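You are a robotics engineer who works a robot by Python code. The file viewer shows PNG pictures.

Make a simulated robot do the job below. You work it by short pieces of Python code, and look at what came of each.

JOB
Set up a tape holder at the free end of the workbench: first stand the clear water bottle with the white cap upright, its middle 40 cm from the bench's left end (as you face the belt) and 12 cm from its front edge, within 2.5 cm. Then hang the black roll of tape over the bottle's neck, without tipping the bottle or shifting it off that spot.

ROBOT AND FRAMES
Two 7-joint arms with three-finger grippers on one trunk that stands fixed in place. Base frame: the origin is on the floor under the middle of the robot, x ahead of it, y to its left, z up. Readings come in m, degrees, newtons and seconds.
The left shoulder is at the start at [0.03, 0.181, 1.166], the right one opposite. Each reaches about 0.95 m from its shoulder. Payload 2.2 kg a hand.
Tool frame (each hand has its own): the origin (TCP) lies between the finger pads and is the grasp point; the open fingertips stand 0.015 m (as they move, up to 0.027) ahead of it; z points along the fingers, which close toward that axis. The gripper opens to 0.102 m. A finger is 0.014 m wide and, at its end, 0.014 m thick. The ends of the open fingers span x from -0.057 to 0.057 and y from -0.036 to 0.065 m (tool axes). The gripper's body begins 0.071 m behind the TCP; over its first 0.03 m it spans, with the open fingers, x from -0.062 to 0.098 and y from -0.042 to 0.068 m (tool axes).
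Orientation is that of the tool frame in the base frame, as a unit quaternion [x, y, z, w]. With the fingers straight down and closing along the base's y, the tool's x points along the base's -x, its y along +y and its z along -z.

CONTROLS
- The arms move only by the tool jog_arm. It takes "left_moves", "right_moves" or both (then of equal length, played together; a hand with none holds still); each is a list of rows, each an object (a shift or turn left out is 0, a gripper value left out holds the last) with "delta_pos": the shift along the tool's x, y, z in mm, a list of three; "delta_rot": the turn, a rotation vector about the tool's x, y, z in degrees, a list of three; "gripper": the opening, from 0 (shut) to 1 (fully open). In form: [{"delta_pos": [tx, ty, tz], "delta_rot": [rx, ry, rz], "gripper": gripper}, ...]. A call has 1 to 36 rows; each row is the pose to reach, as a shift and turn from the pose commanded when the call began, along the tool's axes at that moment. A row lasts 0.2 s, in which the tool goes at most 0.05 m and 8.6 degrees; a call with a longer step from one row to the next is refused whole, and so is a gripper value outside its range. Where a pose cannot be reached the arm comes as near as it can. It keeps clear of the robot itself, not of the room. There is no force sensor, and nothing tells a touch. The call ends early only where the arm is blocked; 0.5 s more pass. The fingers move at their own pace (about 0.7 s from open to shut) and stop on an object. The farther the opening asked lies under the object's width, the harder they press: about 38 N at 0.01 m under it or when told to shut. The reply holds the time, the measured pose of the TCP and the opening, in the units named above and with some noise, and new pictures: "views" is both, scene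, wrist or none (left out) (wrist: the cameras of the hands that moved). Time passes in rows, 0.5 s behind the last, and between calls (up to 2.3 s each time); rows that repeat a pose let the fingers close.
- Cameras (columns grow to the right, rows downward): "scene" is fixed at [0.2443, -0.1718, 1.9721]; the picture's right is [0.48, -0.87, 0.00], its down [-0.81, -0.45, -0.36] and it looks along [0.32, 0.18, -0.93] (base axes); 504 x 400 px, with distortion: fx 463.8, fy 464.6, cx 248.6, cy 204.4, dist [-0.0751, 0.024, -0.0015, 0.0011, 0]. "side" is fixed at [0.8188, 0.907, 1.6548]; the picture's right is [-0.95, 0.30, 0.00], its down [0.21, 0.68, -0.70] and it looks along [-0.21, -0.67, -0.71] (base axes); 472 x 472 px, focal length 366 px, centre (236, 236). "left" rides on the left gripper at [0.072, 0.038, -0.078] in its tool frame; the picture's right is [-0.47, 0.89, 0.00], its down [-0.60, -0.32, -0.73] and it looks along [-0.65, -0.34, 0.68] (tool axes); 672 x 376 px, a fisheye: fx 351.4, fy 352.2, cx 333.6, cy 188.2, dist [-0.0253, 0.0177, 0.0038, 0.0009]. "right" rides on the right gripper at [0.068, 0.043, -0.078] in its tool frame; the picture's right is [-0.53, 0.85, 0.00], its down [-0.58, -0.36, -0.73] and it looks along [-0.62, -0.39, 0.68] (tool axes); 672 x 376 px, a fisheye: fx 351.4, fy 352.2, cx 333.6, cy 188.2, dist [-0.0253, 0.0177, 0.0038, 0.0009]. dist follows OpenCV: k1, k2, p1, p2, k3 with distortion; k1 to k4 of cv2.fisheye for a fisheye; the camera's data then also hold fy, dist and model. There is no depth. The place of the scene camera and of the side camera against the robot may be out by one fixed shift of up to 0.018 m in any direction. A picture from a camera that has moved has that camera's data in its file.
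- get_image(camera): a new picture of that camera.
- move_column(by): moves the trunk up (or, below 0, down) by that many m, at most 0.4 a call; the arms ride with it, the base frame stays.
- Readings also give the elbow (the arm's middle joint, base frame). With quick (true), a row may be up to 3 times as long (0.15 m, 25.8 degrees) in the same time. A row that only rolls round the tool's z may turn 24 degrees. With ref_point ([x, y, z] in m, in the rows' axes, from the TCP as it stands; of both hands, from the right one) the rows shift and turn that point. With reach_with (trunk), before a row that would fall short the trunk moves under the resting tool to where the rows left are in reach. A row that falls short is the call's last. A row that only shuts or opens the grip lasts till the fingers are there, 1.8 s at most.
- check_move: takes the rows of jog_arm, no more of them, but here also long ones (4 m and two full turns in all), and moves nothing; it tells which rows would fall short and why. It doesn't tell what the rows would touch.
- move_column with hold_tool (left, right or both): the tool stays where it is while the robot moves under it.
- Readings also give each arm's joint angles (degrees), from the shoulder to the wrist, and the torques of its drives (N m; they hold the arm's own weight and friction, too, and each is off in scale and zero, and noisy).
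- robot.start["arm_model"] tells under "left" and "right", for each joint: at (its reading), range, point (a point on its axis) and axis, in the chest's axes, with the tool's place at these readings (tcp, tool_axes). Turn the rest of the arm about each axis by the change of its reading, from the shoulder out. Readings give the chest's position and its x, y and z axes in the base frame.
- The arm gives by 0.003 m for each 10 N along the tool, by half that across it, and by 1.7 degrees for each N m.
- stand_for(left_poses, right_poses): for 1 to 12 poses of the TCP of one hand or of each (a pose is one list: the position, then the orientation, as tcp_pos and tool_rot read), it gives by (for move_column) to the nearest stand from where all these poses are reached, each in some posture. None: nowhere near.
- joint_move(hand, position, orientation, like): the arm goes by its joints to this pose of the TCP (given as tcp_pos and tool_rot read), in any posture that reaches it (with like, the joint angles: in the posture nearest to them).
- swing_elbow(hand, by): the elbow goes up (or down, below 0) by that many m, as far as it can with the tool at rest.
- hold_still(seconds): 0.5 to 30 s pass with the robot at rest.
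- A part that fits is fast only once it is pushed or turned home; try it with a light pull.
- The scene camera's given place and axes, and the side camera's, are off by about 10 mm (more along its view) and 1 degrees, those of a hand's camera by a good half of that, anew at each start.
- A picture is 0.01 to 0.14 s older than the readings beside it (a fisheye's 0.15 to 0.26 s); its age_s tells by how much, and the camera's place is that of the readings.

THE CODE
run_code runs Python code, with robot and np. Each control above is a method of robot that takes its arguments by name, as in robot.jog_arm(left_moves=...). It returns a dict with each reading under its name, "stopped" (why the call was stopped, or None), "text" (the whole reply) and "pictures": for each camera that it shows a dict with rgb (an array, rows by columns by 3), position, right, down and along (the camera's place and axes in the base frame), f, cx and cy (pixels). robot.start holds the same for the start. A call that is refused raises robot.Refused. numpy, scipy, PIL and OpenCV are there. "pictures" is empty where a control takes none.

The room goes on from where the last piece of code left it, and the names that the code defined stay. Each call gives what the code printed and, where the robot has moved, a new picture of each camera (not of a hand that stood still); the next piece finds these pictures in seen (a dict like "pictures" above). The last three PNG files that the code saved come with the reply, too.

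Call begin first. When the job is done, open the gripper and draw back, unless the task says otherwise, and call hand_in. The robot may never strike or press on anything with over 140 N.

Request:
begin()

```text
The code runs in /workdir/runs/start0.
time: 0.0
left_tcp_pos: [0.5915, 0.3123, 1.1376]
left_tool_rot: [-0.001, 1.0, 0.0, 0.0]
left_opening: 0.0997
left_joint angles: [5.4, 27.2, 5.6, 74.6, -21.1, 71.8, 1.0]
left_joint torques: [-6.96, -18.82, -12.07, -9.7, -0.05, -0.24, -0.08]
left_elbow: [0.2498, 0.3062, 1.4431]
right_tcp_pos: [0.3427, -0.474, 1.1888]
right_tool_rot: [0.0, 1.0, 0.0, -0.001]
right_opening: 0.0996
right_joint angles: [31.2, -5.6, 4.6, 103.3, -18.4, 68.0, -25.8]
right_joint torques: [-2.82, -14.74, -11.12, -5.39, -0.05, -0.04, -0.02]
right_elbow: [0.0451, -0.3201, 1.5152]
trunk travel left (down, up): [-0.25, 0.29]
chest position: [0.0044, -0.0008, 1.1651]
chest axes: [[1.0, -0.0002, -0.0026], [0.0002, 1.0, 0.0004], [0.0026, -0.0004, 1.0]]
at 0 s; pictures: scene, right, left, side
```

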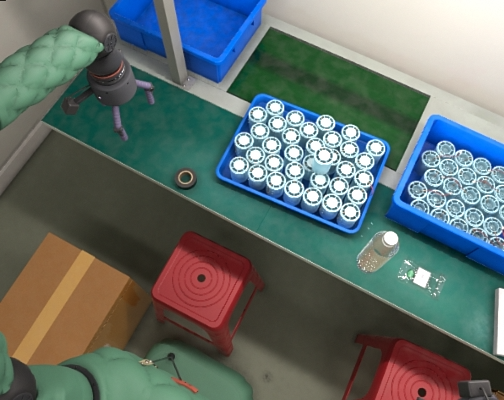

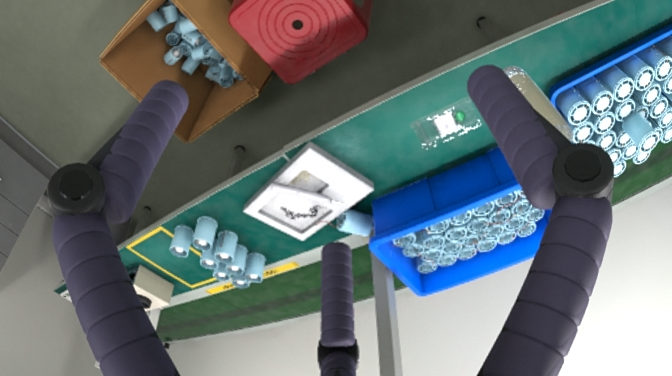

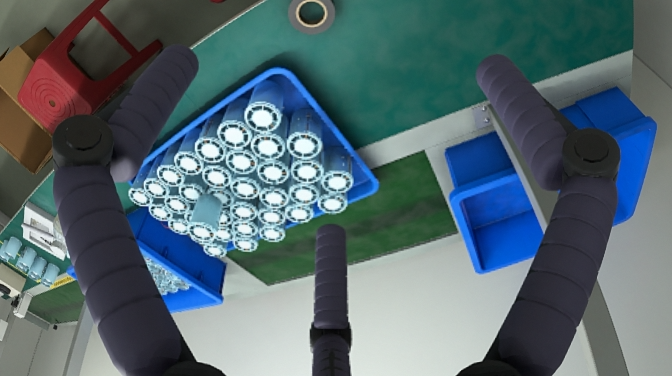

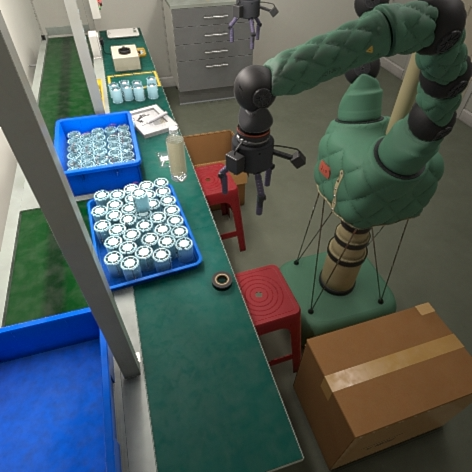

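```python
import json, cv2
from PIL import Image
print(robot.start.keys())
for k,v in robot.start.items():
    if k not in('pictures','text'): print(k, v)
for c,p in robot.start['pictures'].items():
    print(c, {k:v for k,v in p.items() if k!='rgb'})
P0=robot.start['pictures']
def save(rgb,name,scale=2,box=None):
    im=Image.fromarray(np.asarray(rgb).astype(np.uint8))
    if box: im=im.crop(box)
    im=im.resize((int(im.width*scale),int(im.height*scale)),Image.BICUBIC)
    im.save(name)
save(P0['scene']['rgb'],'a.png',2.5)
save(P0['side']['rgb'],'b.png',2.5)
```

```text
dict_keys(['stopped', 'text', 'time', 'left_tcp_pos', 'left_tool_rot', 'left_opening', 'left_joint angles', 'left_joint torques', 'left_elbow', 'right_tcp_pos', 'right_tool_rot', 'right_opening', 'right_joint angles', 'right_joint torques', 'right_elbow', 'trunk travel left (down, up)', 'chest position', 'chest axes', 'pictures', 'arm_model'])
stopped None
time 0.0
left_tcp_pos [0.5915, 0.3123, 1.1376]
left_tool_rot [-0.001, 1.0, 0.0, 0.0]
left_opening 0.0997
left_joint angles [5.4, 27.2, 5.6, 74.6, -21.1, 71.8, 1.0]
left_joint torques [-6.96, -18.82, -12.07, -9.7, -0.05, -0.24, -0.08]
left_elbow [0.2498, 0.3062, 1.4431]
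right_tcp_pos [0.3427, -0.474, 1.1888]
right_tool_rot [0.0, 1.0, 0.0, -0.001]
right_opening 0.0996
right_joint angles [31.2, -5.6, 4.6, 103.3, -18.4, 68.0, -25.8]
right_joint torques [-2.82, -14.74, -11.12, -5.39, -0.05, -0.04, -0.02]
right_elbow [0.0451, -0.3201, 1.5152]
trunk travel left (down, up) [-0.25, 0.29]
chest position [0.0044, -0.0008, 1.1651]
chest axes [[1.0, -0.0002, -0.0026], [0.0002, 1.0, 0.0004], [0.0026, -0.0004, 1.0]]
arm_model {'left': {'at': [5.43, 27.22, 5.56, 74.59, -21.06, 71.77, 1.04], 'range': [[-129.0, 129.0], [-84.0, 118.0], [-26.0, 95.0], [2.0, 147.0], [-164.0, 164.0], [-115.0, 115.0], [-172.0, 172.0]], 'point': [[0.0274, 0.1242, -0.156], [0.027, 0.1817, 0.0013], [0.1118, 0.2464, 0.1551], [0.2442, 0.3052, 0.2797], [0.3606, 0.3167, 0.2792], [0.5841, 0.3126, 0.2067], [0.5843, 0.3126, 0.1367]], 'axis': [[-0.0024, 0.3432, 0.9393], [-0.0938, 0.935, -0.3419], [-0.0938, 0.935, -0.3419], [-0.0938, 0.935, -0.3419], [-0.951, 0.0176, 0.3089], [0.0184, 0.9998, -0.0002], [-0.0042, 0.0003, 1.0]], 'slides': [False, False, False, False, False, False, False], 'tcp': [0.585, 0.3125, -0.0218], 'tool_axes': [[-1.0, 0.0002, -0.0042], [0.0002, 1.0, -0.0003], [0.0042, -0.0003, -1.0]]}, 'right': {'at': [31.24, -5.6, 4.6, 103.29, -18.39, 67.97, -25.77], 'range': [[-129.0, 129.0], [-84.0, 118.0], [-26.0, 95.0], [2.0, 147.0], [-164.0, 164.0], [-115.0, 115.0], [-172.0, 172.0]], 'point': [[0.0274, -0.1235, -0.1559], [0.027, -0.1808, 0.0015], [0.0109, -0.2358, 0.1797], [0.0401, -0.317, 0.3501], [0.1395, -0.3783, 0.3425], [0.336, -0.473, 0.2552], [0.3363, -0.4731, 0.1852]], 'axis': [[0.0024, 0.3426, -0.9395], [0.5179, 0.8033, 0.2942], [0.5179, 0.8033, 0.2942], [0.5179, 0.8033, 0.2942], [0.8364, -0.4032, -0.3714], [0.4347, 0.9006, 0.0014], [0.0042, -0.0005, -1.0]], 'slides':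 [False, False, False, False, False, False, False], 'tcp': [0.337, -0.4731, 0.0267], 'tool_axes': [[-1.0, 0.0, -0.0042], [0.0, 1.0, -0.0005], [0.0042, -0.0005, -1.0]]}}
scene {'position': array([ 0.2443, -0.1718,  1.9721]), 'right': array([ 0.4843, -0.8749,  0.    ]), 'down': array([-0.8148, -0.451 , -0.3643]), 'along': array([ 0.3187,  0.1764, -0.9313]), 'f': 463.8, 'cx': 248.6, 'cy': 204.4, 'fy': 464.6, 'dist': array([-0.0751,  0.024 , -0.0015,  0.0011,  0.    ]), 'model': 'radial', 'age_s': 0.075}
right {'position': array([ 0.2755, -0.4293,  1.2652]), 'right': array([ 0.5357,  0.8444, -0.0009]), 'down': array([ 0.5764, -0.365 ,  0.7311]), 'along': array([ 0.617 , -0.3922, -0.6822]), 'f': 351.4, 'cx': 333.6, 'cy': 188.2, 'fy': 352.2, 'dist': array([-0.0253,  0.0177,  0.0038,  0.0009]), 'model': 'fisheye', 'age_s': 0.176}
left {'position': array([0.5192, 0.3499, 1.2172]), 'right': array([ 0.4663,  0.8847, -0.0009]), 'down': array([ 0.6043, -0.3177,  0.7307]), 'along': array([ 0.6461, -0.3412, -0.6827]), 'f': 351.4, 'cx': 333.6, 'cy': 188.2, 'fy': 352.2, 'dist': array([-0.0253,  0.0177,  0.0038,  0.0009]), 'model': 'fisheye', 'age_s': 0.219}
side {'position': array([0.8188, 0.907 , 1.6548]), 'right': array([-0.9539,  0.3001,  0.    ]), 'down': array([ 0.2143,  0.6812, -0.7   ]), 'along': array([-0.2101, -0.6678, -0.7141]), 'f': 366.3, 'cx': 236.0, 'cy': 236.0, 'age_s': 0.052}
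at 0 s; pictures: a.png, b.png
```

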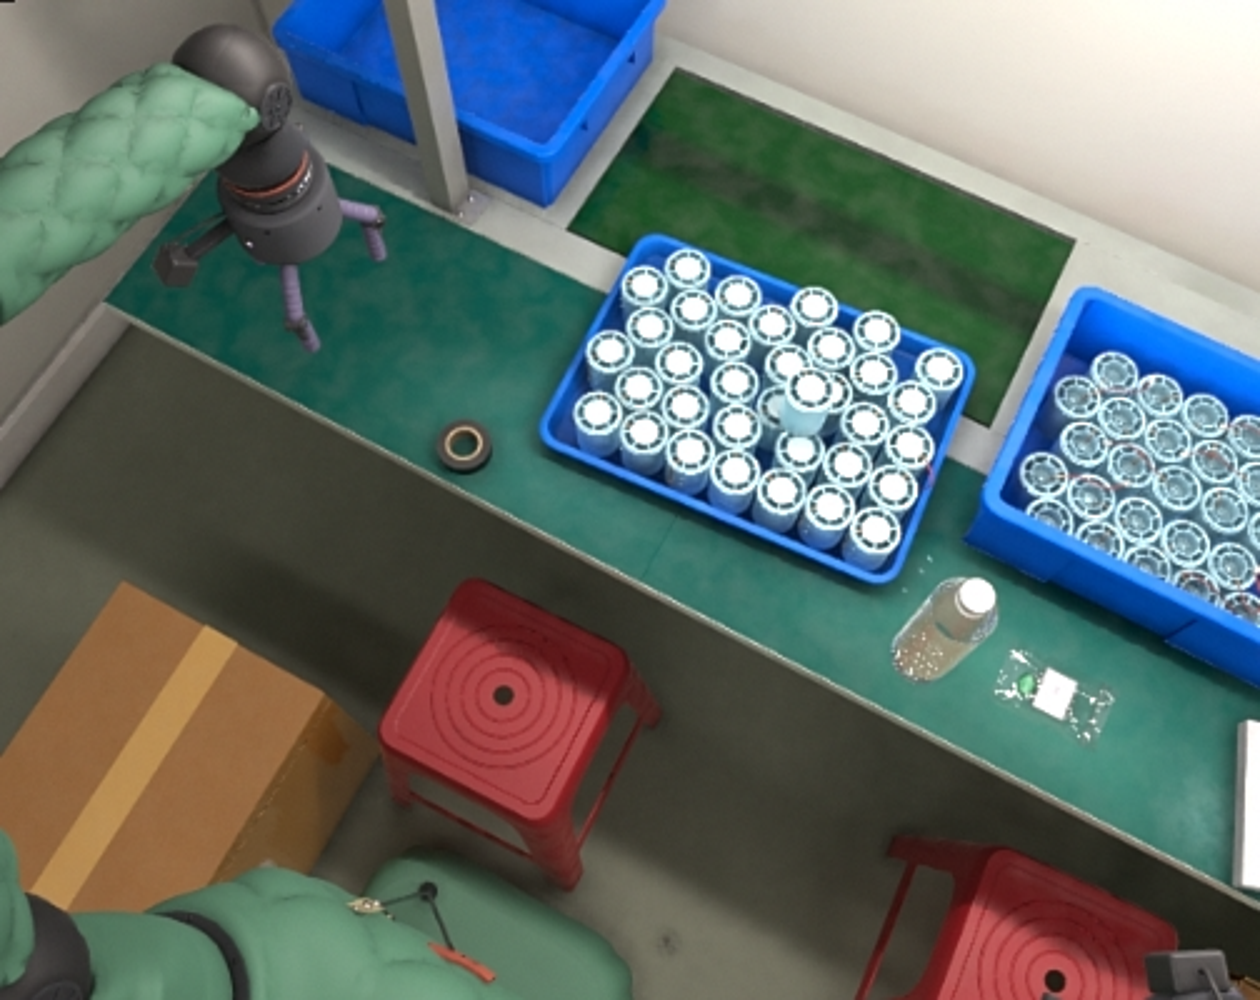

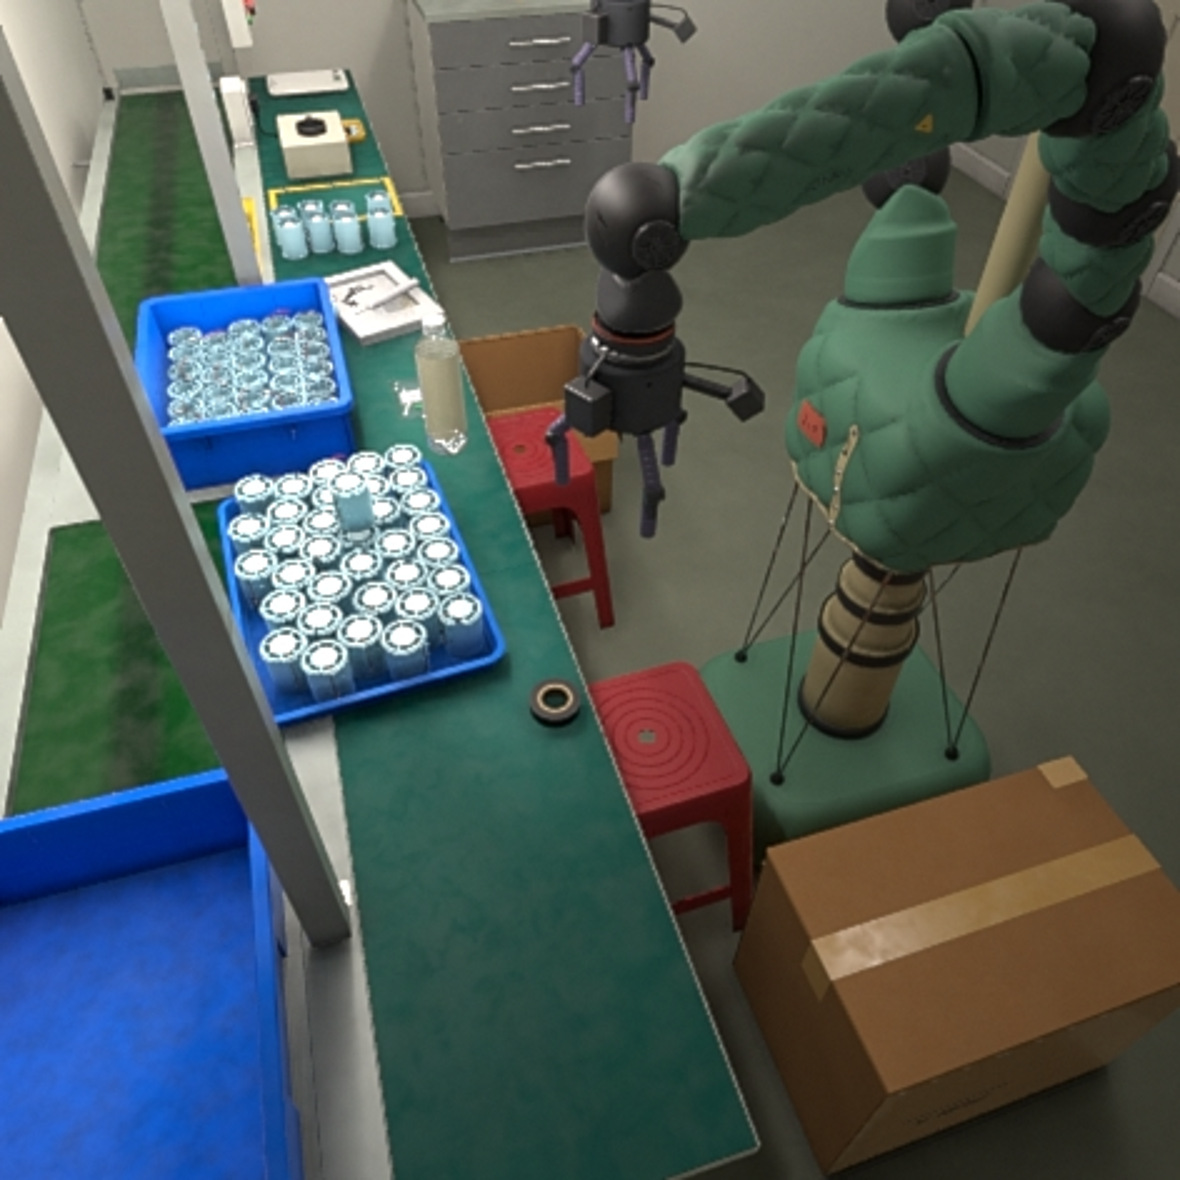

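```python
from scipy.spatial.transform import Rotation as Rot
from scipy.optimize import least_squares
np.set_printoptions(precision=4,suppress=True)
def camK(p): return np.array([[p['f'],0,p['cx']],[0,p.get('fy',p['f']),p['cy']],[0,0,1.]])
def camR(p): return np.stack([p['right'],p['down'],p['along']],1)
def ray(p,uv):
    uv=np.array(uv,float).reshape(-1,1,2)
    m=p.get('model')
    if m=='fisheye': n=cv2.fisheye.undistortPoints(uv,camK(p),np.array(p['dist'],float))
    elif m=='radial': n=cv2.undistortPoints(uv,camK(p),np.array(p['dist'],float))
    else: n=cv2.undistortPoints(uv,camK(p),None)
    n=n.reshape(-1,2); d=np.c_[n,np.ones(len(n))]@camR(p).T
    d/=np.linalg.norm(d,axis=1,keepdims=True)
    return d[0] if len(d)==1 else d
def proj(p,X):
    X=np.array(X,float).reshape(-1,3); c=(X-p['position'])@camR(p)
    m=p.get('model')
    if m=='fisheye':
        r=np.hypot(c[:,0],c[:,1]); th=np.arctan2(r,c[:,2]); k=p['dist']
        td=th*(1+k[0]*th**2+k[1]*th**4+k[2]*th**6+k[3]*th**8)
        s=td/np.maximum(r,1e-12)
        uv=np.c_[p['f']*c[:,0]*s+p['cx'],p['fy']*c[:,1]*s+p['cy']]
    else:
        uv=cv2.projectPoints(c,np.zeros(3),np.zeros(3),camK(p),np.array(p.get('dist',np.zeros(5)),float))[0].reshape(-1,2)
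    return uv[0] if len(uv)==1 else uv
def onz(p,uv,z):
    d=ray(p,uv); 
    if d.ndim==1: return p['position']+d*(z-p['position'][2])/d[2]
    return p['position']+d*((z-p['position'][2])/d[:,2])[:,None]
def tri(obs):
    A=np.zeros((3,3));b=np.zeros(3)
    for p,uv in obs:
        d=ray(p,uv);M=np.eye(3)-np.outer(d,d);A+=M;b+=M@p['position']
    X=np.linalg.solve(A,b)
    return X,[np.round(proj(p,X)-np.array(uv),1) for p,uv in obs]
S,D,L,R=P0['scene'],P0['side'],P0['left'],P0['right']
def f(u,v,s=2.5): return ((u+.5)/s-.5,(v+.5)/s-.5)
print('tape',tri([(S,f(464,441)),(D,f(555,697))]),tri([(S,f(464,441)),(D,f(555,697)),(L,(311,12))]))
print('cap',tri([(S,f(976,595)),(D,f(433,315))]))
print('corner',tri([(S,f(104,303)),(D,f(759,1146))]))
print('base',tri([(S,f(920,655)),(D,f(448,438))]))
print('post',tri([(S,f(455,212)),(D,f(350,935))]))
save(S['rgb'],'a.png',8,(340,215,420,285))
save(D['rgb'],'b.png',8,(145,110,205,195))
save(L['rgb'],'c.png',2)
```

```text
tape (array([0.6487, 0.2499, 0.7788]), [array([ 2.3, -1.7]), array([2.7, 0.5])]) (array([0.644 , 0.2516, 0.7746]), [array([ 1.2, -0. ]), array([4.3, 1.4]), array([0.7, 8.2])])
cap (array([ 0.6687, -0.3019,  0.9929]), [array([ 2.2, -2. ]), array([1.8, 0.7])])
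corner (array([0.6044, 0.753 , 0.7458]), [array([ 3.6, -1.5]), array([5.4, 1. ])])
base (array([ 0.6704, -0.3036,  0.7775]), [array([ 2. , -1.8]), array([1.7, 0.6])])
post (array([0.9284, 0.4482, 0.7361]), [array([ 1.1, -1. ]), array([1.8, 0.4])])
at 0 s; pictures: a.png, b.png, c.png
```

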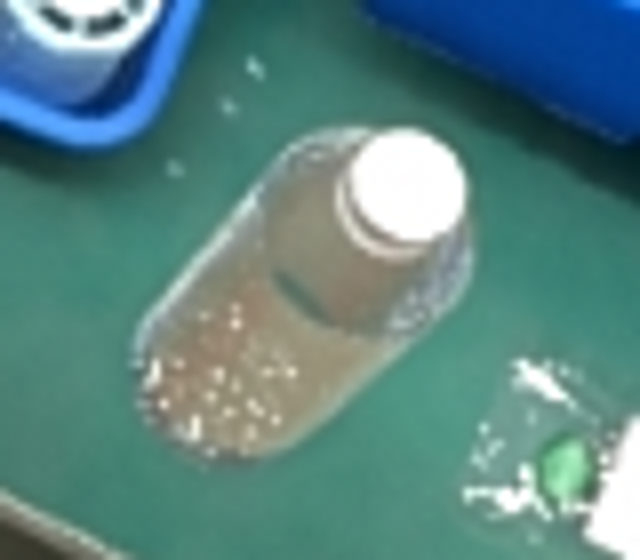

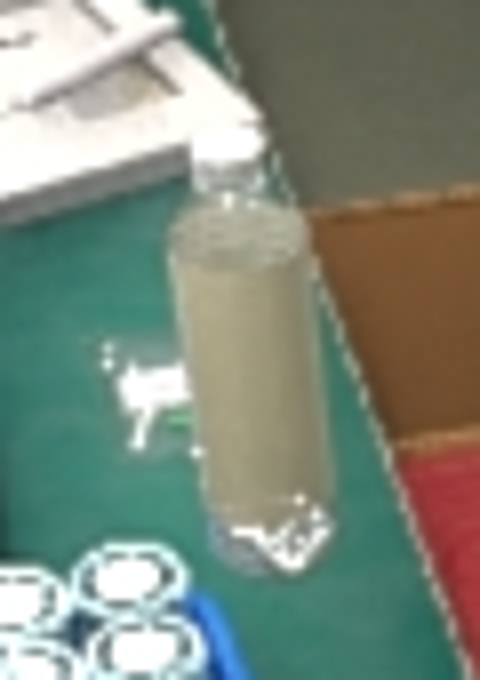

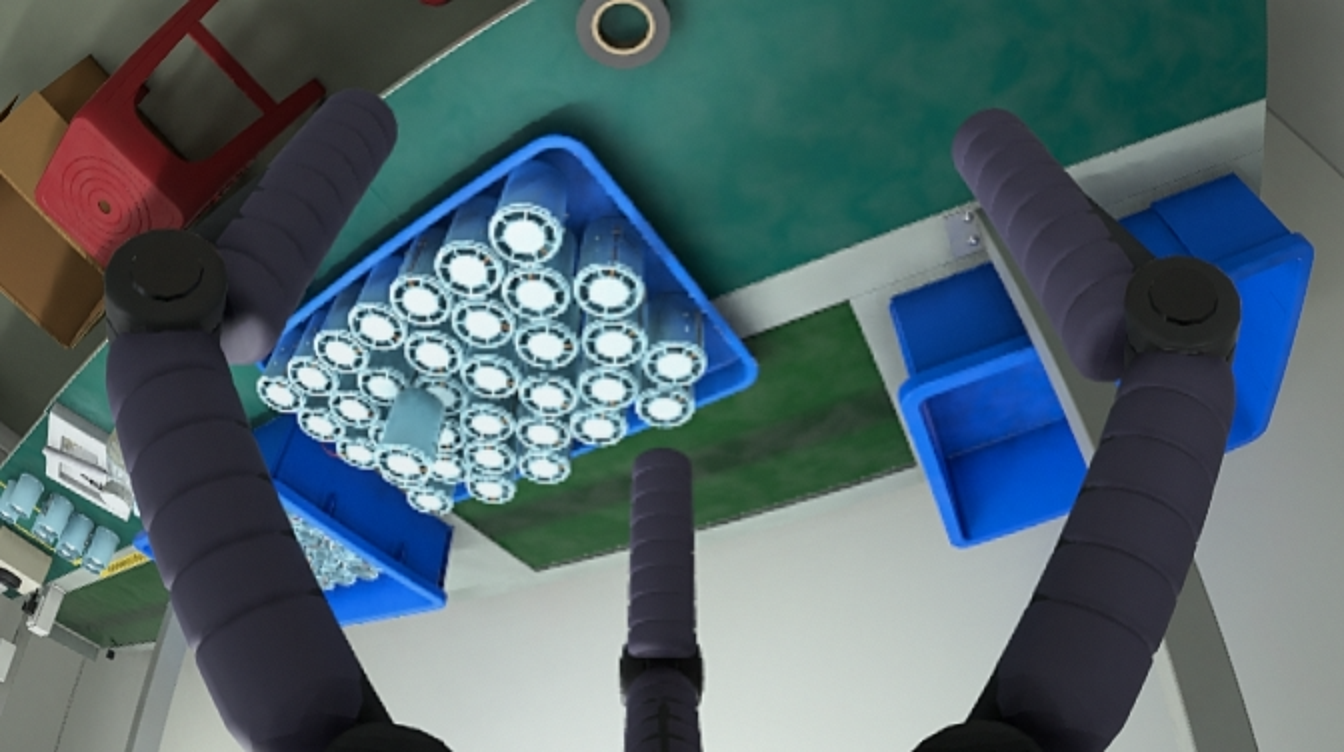

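```python
import pickle
state={k:v for k,v in robot.start.items() if k!='pictures'}
Rdown=Rot.from_quat([0,1,0,0])
cmd={h:(np.array(state[h+'_tcp_pos']),Rot.from_quat(state[h+'_tool_rot'])) for h in('left','right')}
def upd(r):
    for k,v in r.items():
        if k!='pictures': state[k]=v
    return r
def pose(h): return np.array(state[h+'_tcp_pos']),Rot.from_quat(state[h+'_tool_rot'])
def ori(yaw=0,tilt=0,tdir=0):
    # fingers down, turned by yaw about z; then leaned by tilt so that the fingers point toward the azimuth tdir
    a=np.radians(tdir); ax=np.array([np.sin(a),-np.cos(a),0])
    return Rot.from_rotvec(ax*np.radians(tilt))*Rot.from_euler('z',yaw,degrees=True)*Rdown
def mkrows(h,way,step=0.03,astep=6,grip=None,ease=True):
    p0,R0=cmd[h]; rows=[]; pa,Ra=p0,R0
    for pb,Rb in way:
        pb=np.array(pb,float); Rb=Ra if Rb is None else Rb
        rv=(Ra.inv()*Rb).as_rotvec()
        n=max(1,int(np.ceil(max(np.linalg.norm(pb-pa)/step,np.degrees(np.linalg.norm(rv))/astep)*(1.5 if ease else 1))))
        for i in range(1,n+1):
            s=i/n
            if ease: s=s*s*(3-2*s)
            p=pa+(pb-pa)*s; Rr=Ra*Rot.from_rotvec(rv*s)
            rows.append((p,Rr))
        pa,Ra=pb,Rb
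    return rows
def rel(h,rows,grip=None):
    p0,R0=cmd[h]; out=[]
    for p,Rr in rows:
        d={'delta_pos':[float(x) for x in R0.inv().apply(p-p0)*1000],'delta_rot':[float(x) for x in (R0.inv()*Rr).as_rotvec(degrees=True)]}
        if grip is not None: d['gripper']=float(grip)
        out.append(d)
    return out
def move(h,p,Rr=None,step=0.03,astep=6,grip=None,verbose=True,**kw):
    rows=mkrows(h,[(p,Rr)],step,astep)
    while rows:
        ch,rows=rows[:36],rows[36:]
        r=upd(robot.jog_arm(**{h+'_moves':rel(h,ch,grip)},**kw))
        cmd[h]=ch[-1]
        pm,Rm=pose(h); e=pm-cmd[h][0]; ea=np.degrees((Rm*cmd[h][1].inv()).as_rotvec())
        if r['stopped'] or np.linalg.norm(e)>0.008:
            print('STOP',r['stopped'],e,ea,r['text']); cmd[h]=(pm,Rm); raise RuntimeError('move fell short')
    if verbose: print(h,'at',pm,'err mm',np.round(e*1000,1),'deg',np.round(ea,2),'open',state[h+'_opening'],'q',state[h+'_joint angles'])
    return r
def grip(h,g,n=1):
    r=upd(robot.jog_arm(**{h+'_moves':[{'gripper':float(g)}]*n})); print(h,'opening',state[h+'_opening'],r['stopped']); return r
def check(h,way):
    r=robot.check_move(**{h+'_moves':rel(h,way)}); return r['text']
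shots=[]
def shot(c,wait=0.5):
    if wait: upd(robot.hold_still(seconds=wait))
    r=upd(robot.get_image(camera=c)); p=dict(r['pictures'][c]); p['cam']=c
    if c in('left','right'): p['tcp'],p['rot']=pose(c)
    shots.append(p); return p
for name,h,w in [('L target vertical','left',[(np.array([0.72,0.35,1.02]),ori(0)),(np.array([0.72,0.35,0.96]),ori(0))]),
                 ('L target vertical far','left',[(np.array([0.735,0.35,0.98]),ori(0))]),
                 ('L bottle vertical','left',[(np.array([0.67,-0.30,1.0]),ori(0))]),
                 ('L bottle 25','left',[(np.array([0.67,-0.30,1.0]),ori(0,25,-37))]),
                 ('L tape','left',[(np.array([0.645,0.25,0.77]),ori(0))]),
                 ('R bottle','right',[(np.array([0.67,-0.30,0.98]),ori(0))]),
                 ('R mid','right',[(np.array([0.65,0.1,0.98]),ori(0))]),
                 ]:
    print(name,':',check(h,w),'\n')
```

```text
L target vertical : every row is in reach 

L target vertical far : every row is in reach 

L bottle vertical : left hand would fall short: row 1 (row 1: the arm is stretched; short by 0.119 m and 0.0 degrees; no clear posture reaches the last pose from here; with reach_with the robot looks for a place from which the rows are in reach) 

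L bottle 25 : every row is in reach 

L tape : every row is in reach 

R bottle : every row is in reach 

R mid : every row is in reach
at 0 s; pictures: scene, side
```

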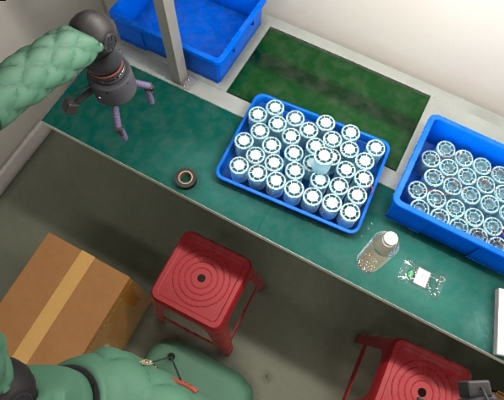

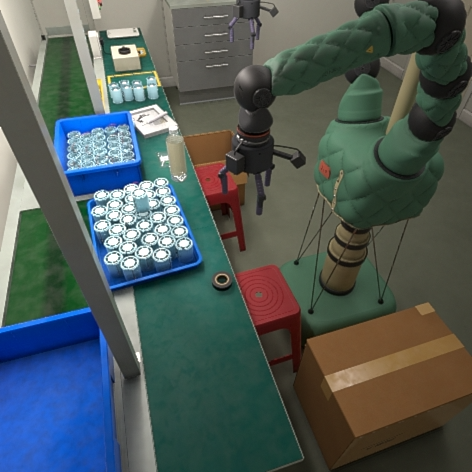

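```python
for c in('scene','side','left','right'):
    p=dict(P0[c]);p['cam']=c
    if c in('left','right'): p['tcp'],p['rot']=np.array(robot.start[c+'_tcp_pos']),Rot.from_quat(robot.start[c+'_tool_rot'])
    shots.append(p)
move('left',[0.45,0.50,1.05],ori(40)); a=shot('left'); save(a['rgb'],'a.png',2)
move('left',[0.45,0.62,0.92],ori(60)); a=shot('left'); save(a['rgb'],'b.png',2)
move('left',[0.48,0.36,0.95],ori(28)); a=shot('left'); save(a['rgb'],'c.png',2)
print(len(shots))
```

```text
left at [0.4485 0.4997 1.0528] err mm [-1.5 -0.3  2.8] deg [ 0.14  0.29 -0.12] open 0.0997 q [31.8, 14.1, 11.9, 89.4, -21.0, 55.6, 18.6]
left at [0.4473 0.6203 0.9215] err mm [-2.7  0.3  1.5] deg [-0.14 -0.21 -0.41] open 0.0997 q [45.1, 33.6, 11.6, 71.8, -18.1, 49.9, 24.6]
left at [0.4789 0.3616 0.952 ] err mm [-1.1  1.6  2. ] deg [0.11 0.03 0.02] open 0.0997 q [20.0, 17.2, 22.9, 95.5, -29.4, 41.1, 29.7]
7
at 12 s; pictures: scene, left, side, a.png, b.png, c.png
```

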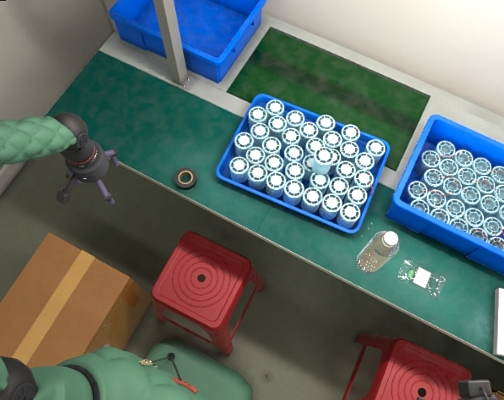

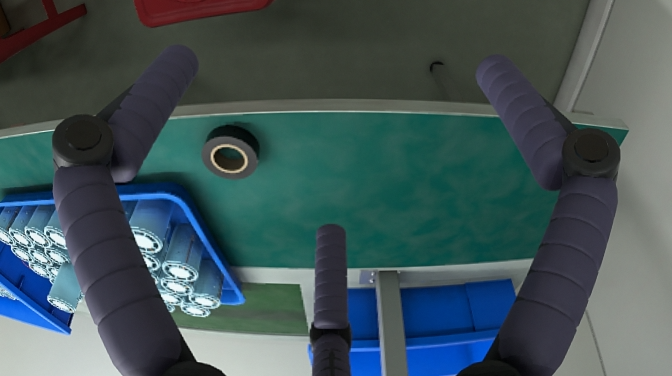

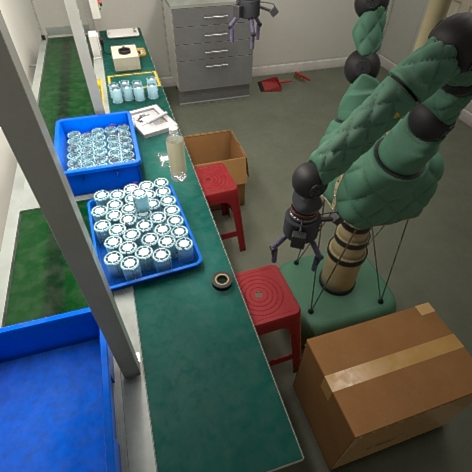

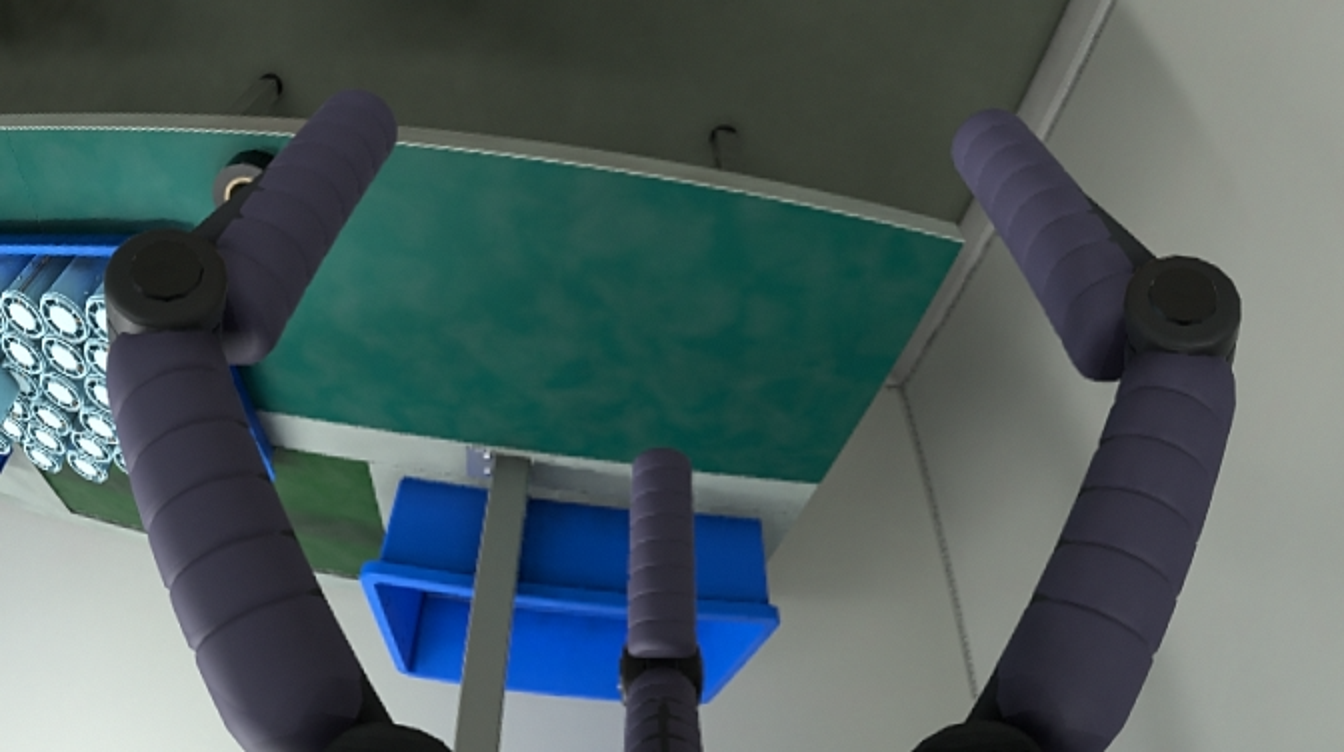

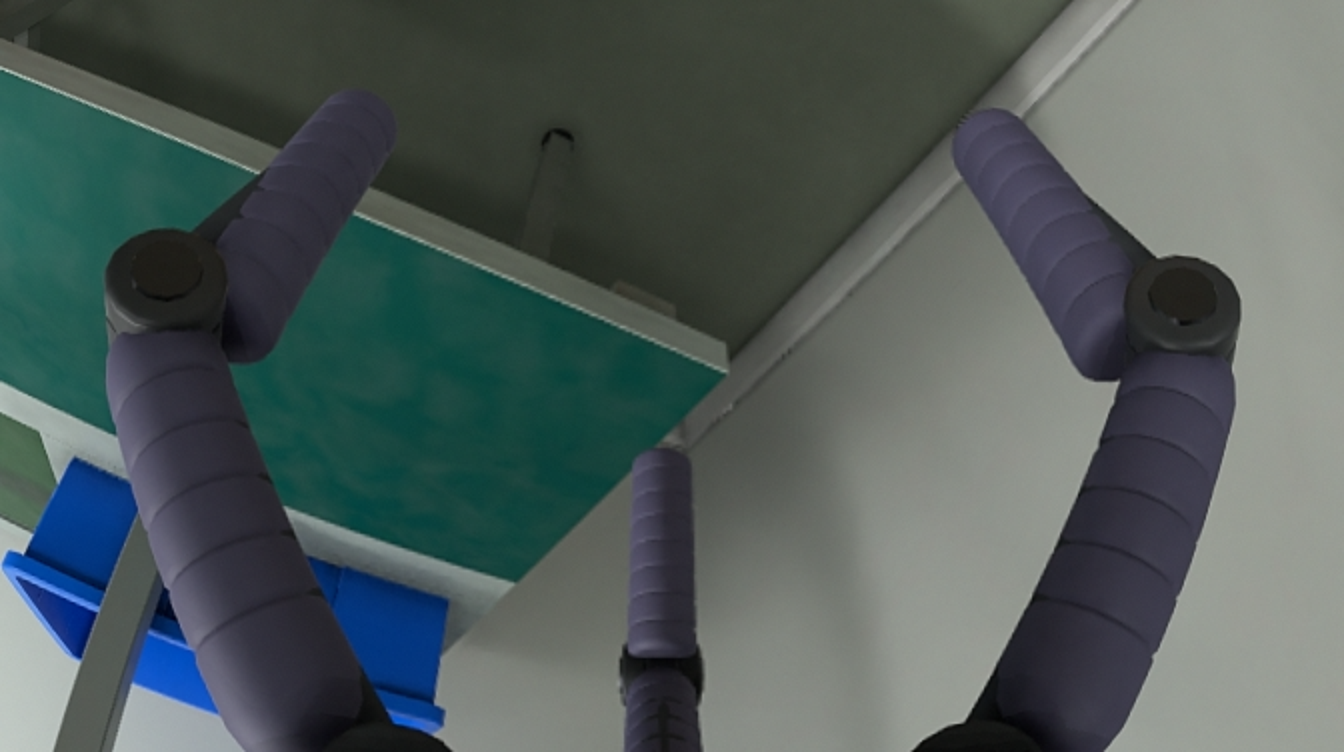

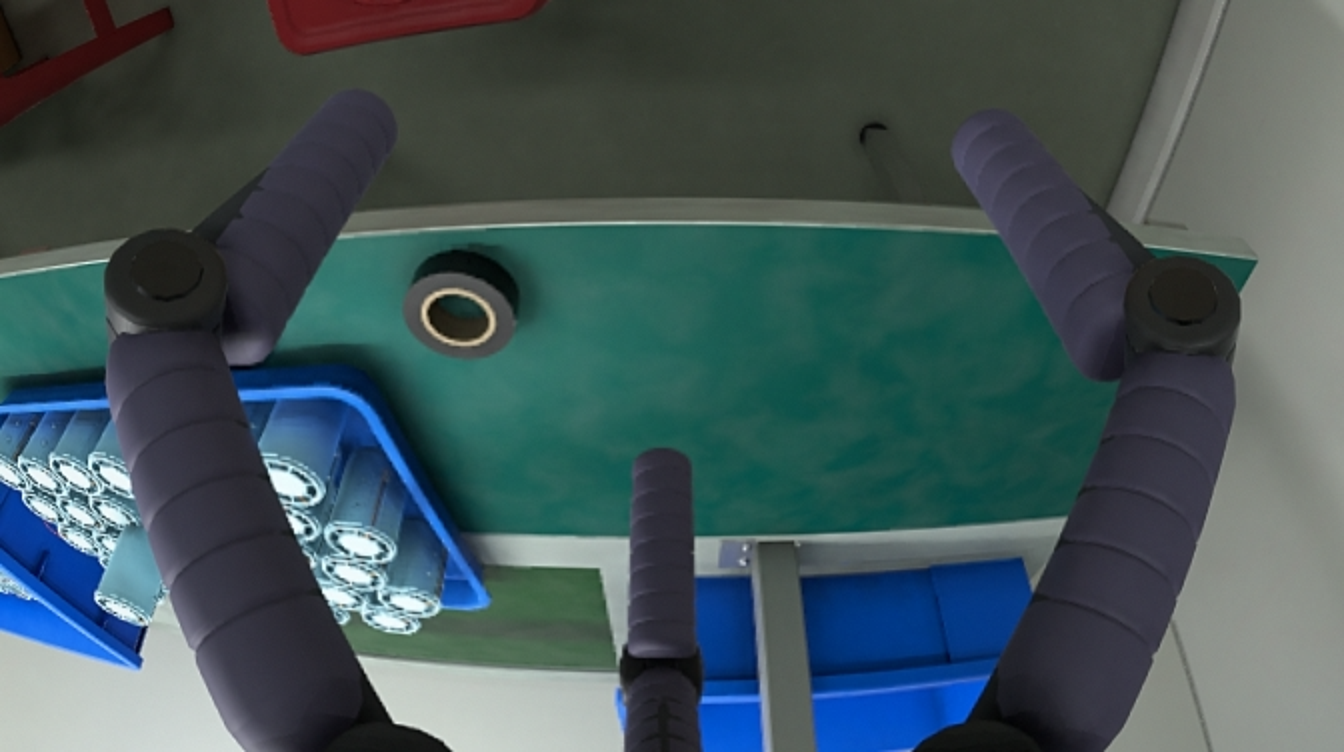

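```python
move('left',[0.60,0.60,0.95],ori(110)); a=shot('left'); save(a['rgb'],'a.png',2)
move('left',[0.66,0.38,0.93],ori(-55)); a=shot('left'); save(a['rgb'],'b.png',2)
move('left',[0.61,0.25,0.86],ori(28)); a=shot('left'); save(a['rgb'],'c.png',2)
print(len(shots))
```

```text
left at [0.5998 0.6001 0.9525] err mm [-0.2  0.1  2.5] deg [ 0.06 -0.32 -0.3 ] open 0.0997 q [34.3, 57.1, 1.6, 38.3, -17.1, 71.7, 79.1]
left at [0.6598 0.3791 0.9327] err mm [-0.2 -0.9  2.7] deg [-0.15  0.21 -0.28] open 0.0997 q [16.7, 50.9, 8.3, 56.3, -22.0, 60.5, -61.7]
left at [0.6065 0.2499 0.8606] err mm [-3.5 -0.1  0.6] deg [ 0.08  0.14 -0.34] open 0.0997 q [8.8, 44.5, 19.5, 72.5, -29.2, 44.0, 40.2]
10
at 33 s; pictures: scene, left, side, a.png, b.png, c.png
```

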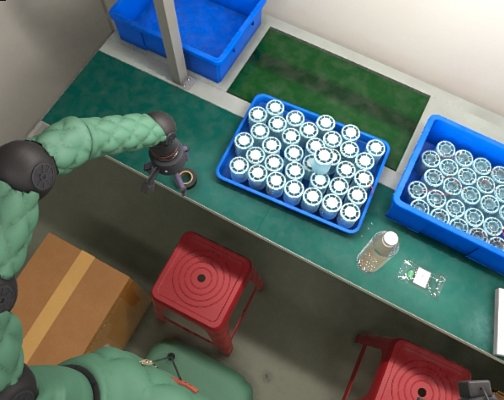

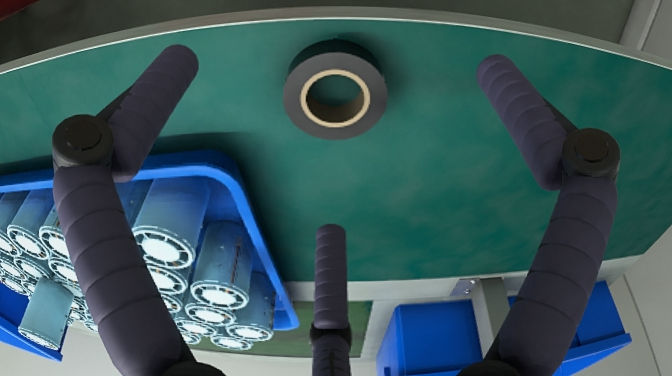

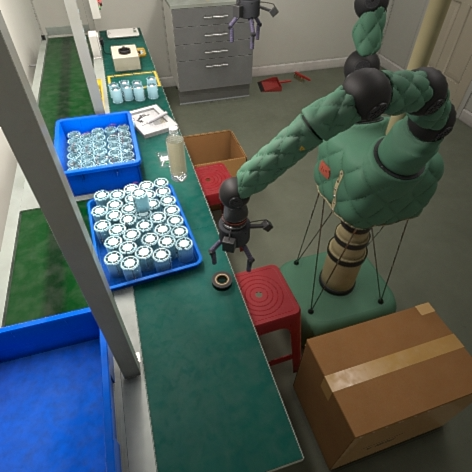

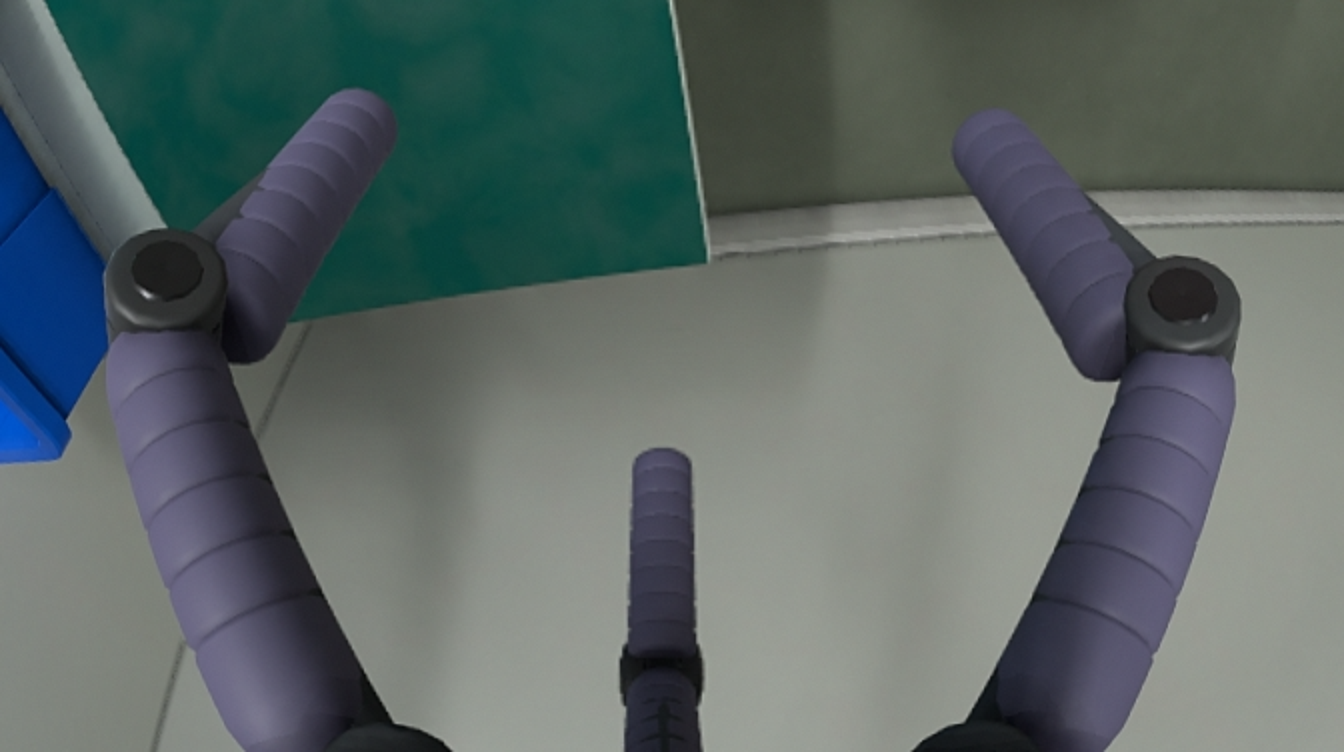

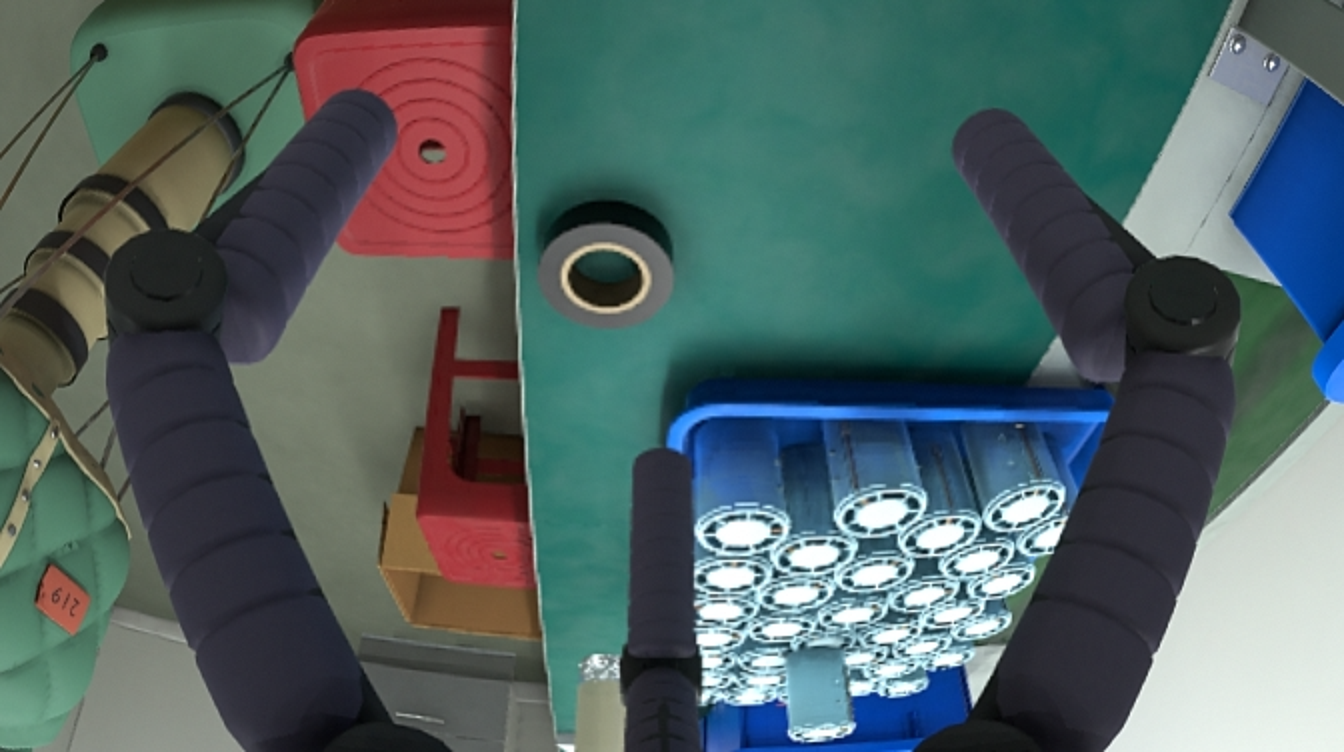

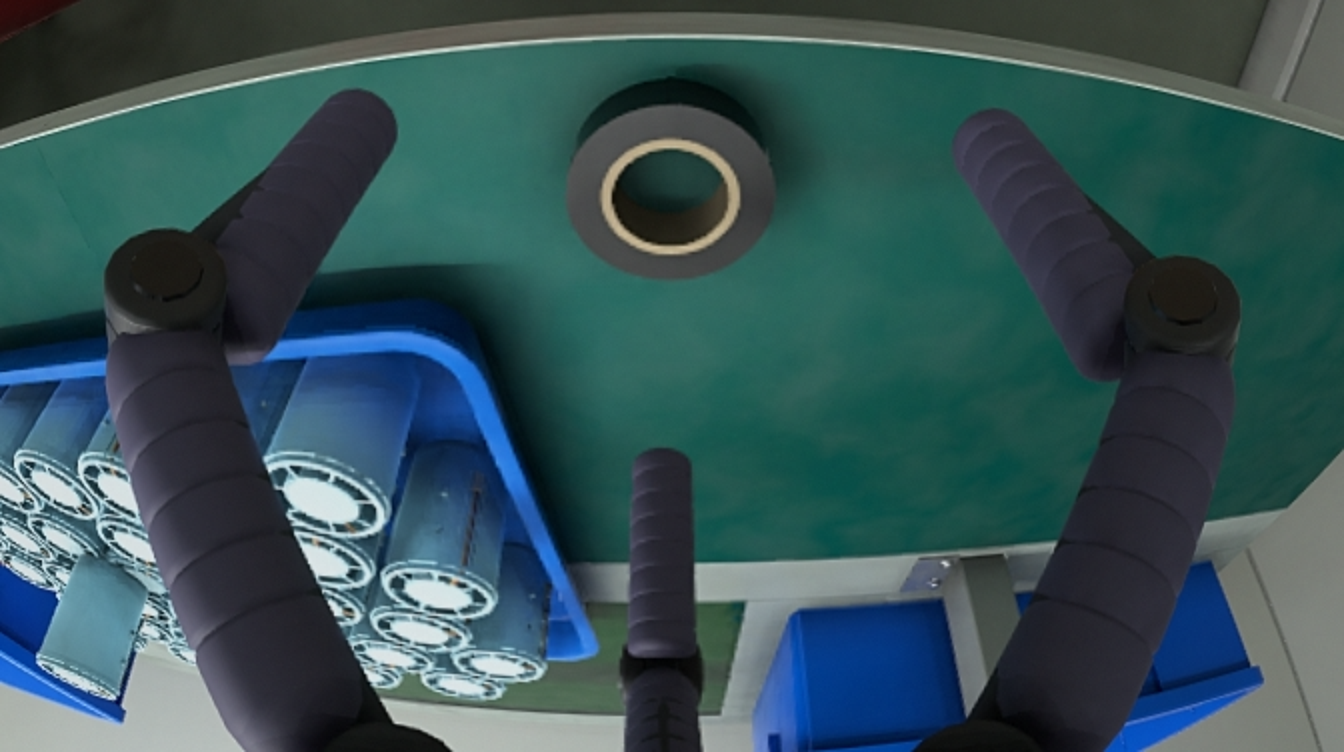

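```python
def g2(u,v): return f(u,v,2)
OBS={
'corner':{4:g2(963,240),5:g2(727,372),6:g2(1256,261),7:g2(709,262),0:f(104,303),1:f(759,1146)},
'matBL':{4:g2(820,483),5:g2(515,582),9:g2(1288,507),2:g2(1265,99),0:(100,51)},
'tape':{2:g2(622,25),6:g2(459,316),8:g2(606,277),9:g2(670,196),0:f(464,441),1:f(555,697)},
'beltFL':{2:g2(849,301),4:g2(368,461),6:g2(599,568),9:g2(746,601),0:f(567,229)},
'beltBL':{2:g2(913,466),9:g2(722,714),0:f(677,67)},
'beltBR':{2:g2(537,571),0:f(1076,239),1:f(49,527)},
'screw1':{2:g2(967,215),8:g2(1238,43),9:g2(944,565),6:g2(746,547),4:g2(487,455)},
'screw2':{2:g2(972,240),8:g2(1271,62),9:g2(934,581),6:g2(744,561),4:g2(486,469)},
'cyl1':{2:g2(526,233),6:g2(292,481),8:g2(742,531),9:g2(325,495),0:f(598,413),1:f(460,609)},
'cyl2':{2:g2(608,289),6:g2(361,541),8:g2(880,511),9:g2(439,591),0:f(609,351),1:f(404,636)},
'cyl3':{2:g2(674,364),6:g2(410,600),8:g2(1024,510),9:g2(499,664),0:f(645,287),1:f(324,657)},
'stool1':{8:g2(432,152),0:f(504,694),1:f(647,737)},
'stool2':{2:g2(104,206),8:g2(499,554),0:f(1054,980),1:f(519,449),3:(297,24)},
'cap':{0:f(976,595),1:f(433,318)},
}
def adj(p,mount,own=None):
    q=dict(p); Rc=camR(p); U,_,Vt=np.linalg.svd(Rc); Rc=U@Vt
    pos=p['position']+Rc@mount[:3]; Rc=Rc@Rot.from_rotvec(mount[3:]).as_matrix()
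    if own is not None:
        dR=Rot.from_rotvec(own[3:]).as_matrix(); pos=p['tcp']+own[:3]+dR@(pos-p['tcp']); Rc=dR@Rc
    q['position']=pos;q['right'],q['down'],q['along']=Rc.T
    return q
CAMS=['scene','side','left','right']
def BA(OBS,verbose=True):
    global MOUNT,PTS,OWN
    names=list(OBS); ids=sorted({i for o in OBS.values() for i in o if 'tcp' in shots[i]})
    X0=np.array([tri([(shots[i],uv) for i,uv in OBS[n].items()])[0] for n in names])
    def unp(x):
        m={c:x[6*k:6*k+6] for k,c in enumerate(CAMS)}
        o={i:x[24+6*k:30+6*k] for k,i in enumerate(ids)}
        return m,o,x[24+6*len(ids):].reshape(-1,3)
    def res(x,rep=False):
        m,o,X=unp(x); r=[]
        cs={i:adj(shots[i],m[shots[i]['cam']],o.get(i)) for i in {i for ob in OBS.values() for i in ob}}
        for n,Xi in zip(names,X):
            es={i:proj(cs[i],Xi)-np.array(uv) for i,uv in OBS[n].items()}
            for e in es.values(): r+=list(e/0.6)
            if rep: print(n,Xi,{i:np.round(e,1).tolist() for i,e in es.items()})
        for c in CAMS:
            s=(0.012,0.015) if c in('scene','side') else (0.004,0.008)
            r+=list(m[c][:3]/s[0])+list(m[c][3:]/s[1])
        for i in ids: r+=list(o[i][:3]/0.0007)+list(o[i][3:]/0.002)
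        return np.array(r)
    s=least_squares(res,np.r_[np.zeros(24+6*len(ids)),X0.ravel()],loss='soft_l1',x_scale=0.01)
    MOUNT,OWN,X=unp(s.x); PTS=dict(zip(names,X))
    if verbose:
        res(s.x,True)
        for c in CAMS: print(c,MOUNT[c][:3]*1000,np.degrees(MOUNT[c][3:]))
        for i in ids: print(i,OWN[i][:3]*1000,np.degrees(OWN[i][3:]))
def cal(p):
    if isinstance(p,int): return adj(shots[p],MOUNT[shots[p]['cam']],OWN.get(p))
    return adj(p,MOUNT[p['cam']])
BA(OBS)
```

```text
corner [0.6007 0.752  0.7462] {4: [0.3, 0.4], 5: [-0.3, -0.3], 6: [0.5, -0.5], 7: [-0.1, 0.1], 0: [0.8, -0.2], 1: [-0.1, -0.1]}
matBL [0.9039 0.7511 0.7482] {4: [-0.6, -0.2], 5: [0.2, 0.1], 9: [-0.5, 0.4], 2: [0.1, -0.9], 0: [-0.9, -0.3]}
tape [0.6449 0.2501 0.7662] {2: [0.3, 0.1], 6: [0.0, 0.4], 8: [-0.4, -0.1], 9: [-0.1, -0.0], 0: [0.4, 1.2], 1: [-0.1, 0.4]}
beltFL [0.9661 0.2998 0.7474] {2: [-0.3, 0.1], 4: [-0.3, -0.1], 6: [0.4, 0.2], 9: [0.2, -0.2], 0: [0.2, -0.1]}
beltBL [1.2621 0.2999 0.748 ] {2: [1.7, -0.3], 9: [-0.7, 0.2], 0: [0.0, 0.1]}
beltBR [ 1.2627 -0.2684  0.7496] {2: [-0.2, 0.1], 0: [-0.2, 0.1], 1: [-0.3, 0.1]}
screw1 [0.9182 0.4266 0.7511] {2: [0.0, 1.2], 8: [0.1, 1.1], 9: [1.5, -0.7], 6: [0.2, -0.2], 4: [0.1, -0.3]}
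screw2 [0.9452 0.4264 0.7503] {2: [0.3, -0.1], 8: [-0.3, 0.1], 9: [-0.0, 0.1], 6: [-0.4, -0.2], 4: [0.6, 0.4]}
cyl1 [0.73   0.1241 0.8186] {2: [-0.2, 0.3], 6: [-1.8, -0.5], 8: [0.1, -0.7], 9: [0.1, 0.4], 0: [-0.5, -0.2], 1: [0.2, 0.1]}
cyl2 [0.8032 0.1487 0.8188] {2: [0.1, 0.2], 6: [-0.0, 0.5], 8: [-0.1, 0.3], 9: [0.3, -0.5], 0: [0.1, 0.3], 1: [0.0, 0.0]}
cyl3 [0.8975 0.1549 0.8193] {2: [-0.1, -0.1], 6: [-0.3, 0.4], 8: [0.1, -0.7], 9: [-0.2, 0.0], 0: [-0.3, -0.3], 1: [0.1, -0.2]}
stool1 [0.4642 0.1252 0.448 ] {8: [0.1, -0.2], 0: [0.0, 0.0], 1: [0.0, -0.6]}
stool2 [ 0.4796 -0.6575  0.4456] {2: [0.0, -0.4], 8: [0.3, 0.4], 0: [0.2, 0.0], 1: [0.1, 0.2], 3: [0.1, -0.1]}
cap [ 0.6703 -0.3051  0.9733] {0: [0.0, -0.0], 1: [0.0, 0.0]}
scene [1.4463 1.2981 2.8112] [0.0388 0.1241 0.182 ]
side [7.0237 5.3782 9.4829] [-0.1222  0.1549 -0.8765]
left [0.1882 5.5683 1.0678] [-0.4569 -0.2382  0.2763]
right [ 1.2121 -0.8752 -0.3134] [0.1961 0.2223 0.1267]
2 [0.203  0.2376 0.2757] [ 0.0573 -0.0511  0.0948]
3 [-0.002   0.0434 -0.0126] [0.0163 0.0015 0.0026]
4 [0.1138 0.2021 0.0822] [ 0.0529  0.0037 -0.0238]
5 [-0.0324 -0.2112 -0.2004] [-0.0296  0.0091  0.0099]
6 [-0.5859 -0.4572  0.8287] [-0.1733 -0.0397  0.0181]
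7 [0.1095 0.068  0.0581] [ 0.0107 -0.0105 -0.0077]
8 [-0.0765 -0.2365 -0.6356] [ 0.0144  0.0049 -0.0416]
9 [ 0.1686  0.3091 -0.2257] [ 0.0138  0.0214 -0.0562]
at 33 s; pictures: none, as the robot has not moved
```

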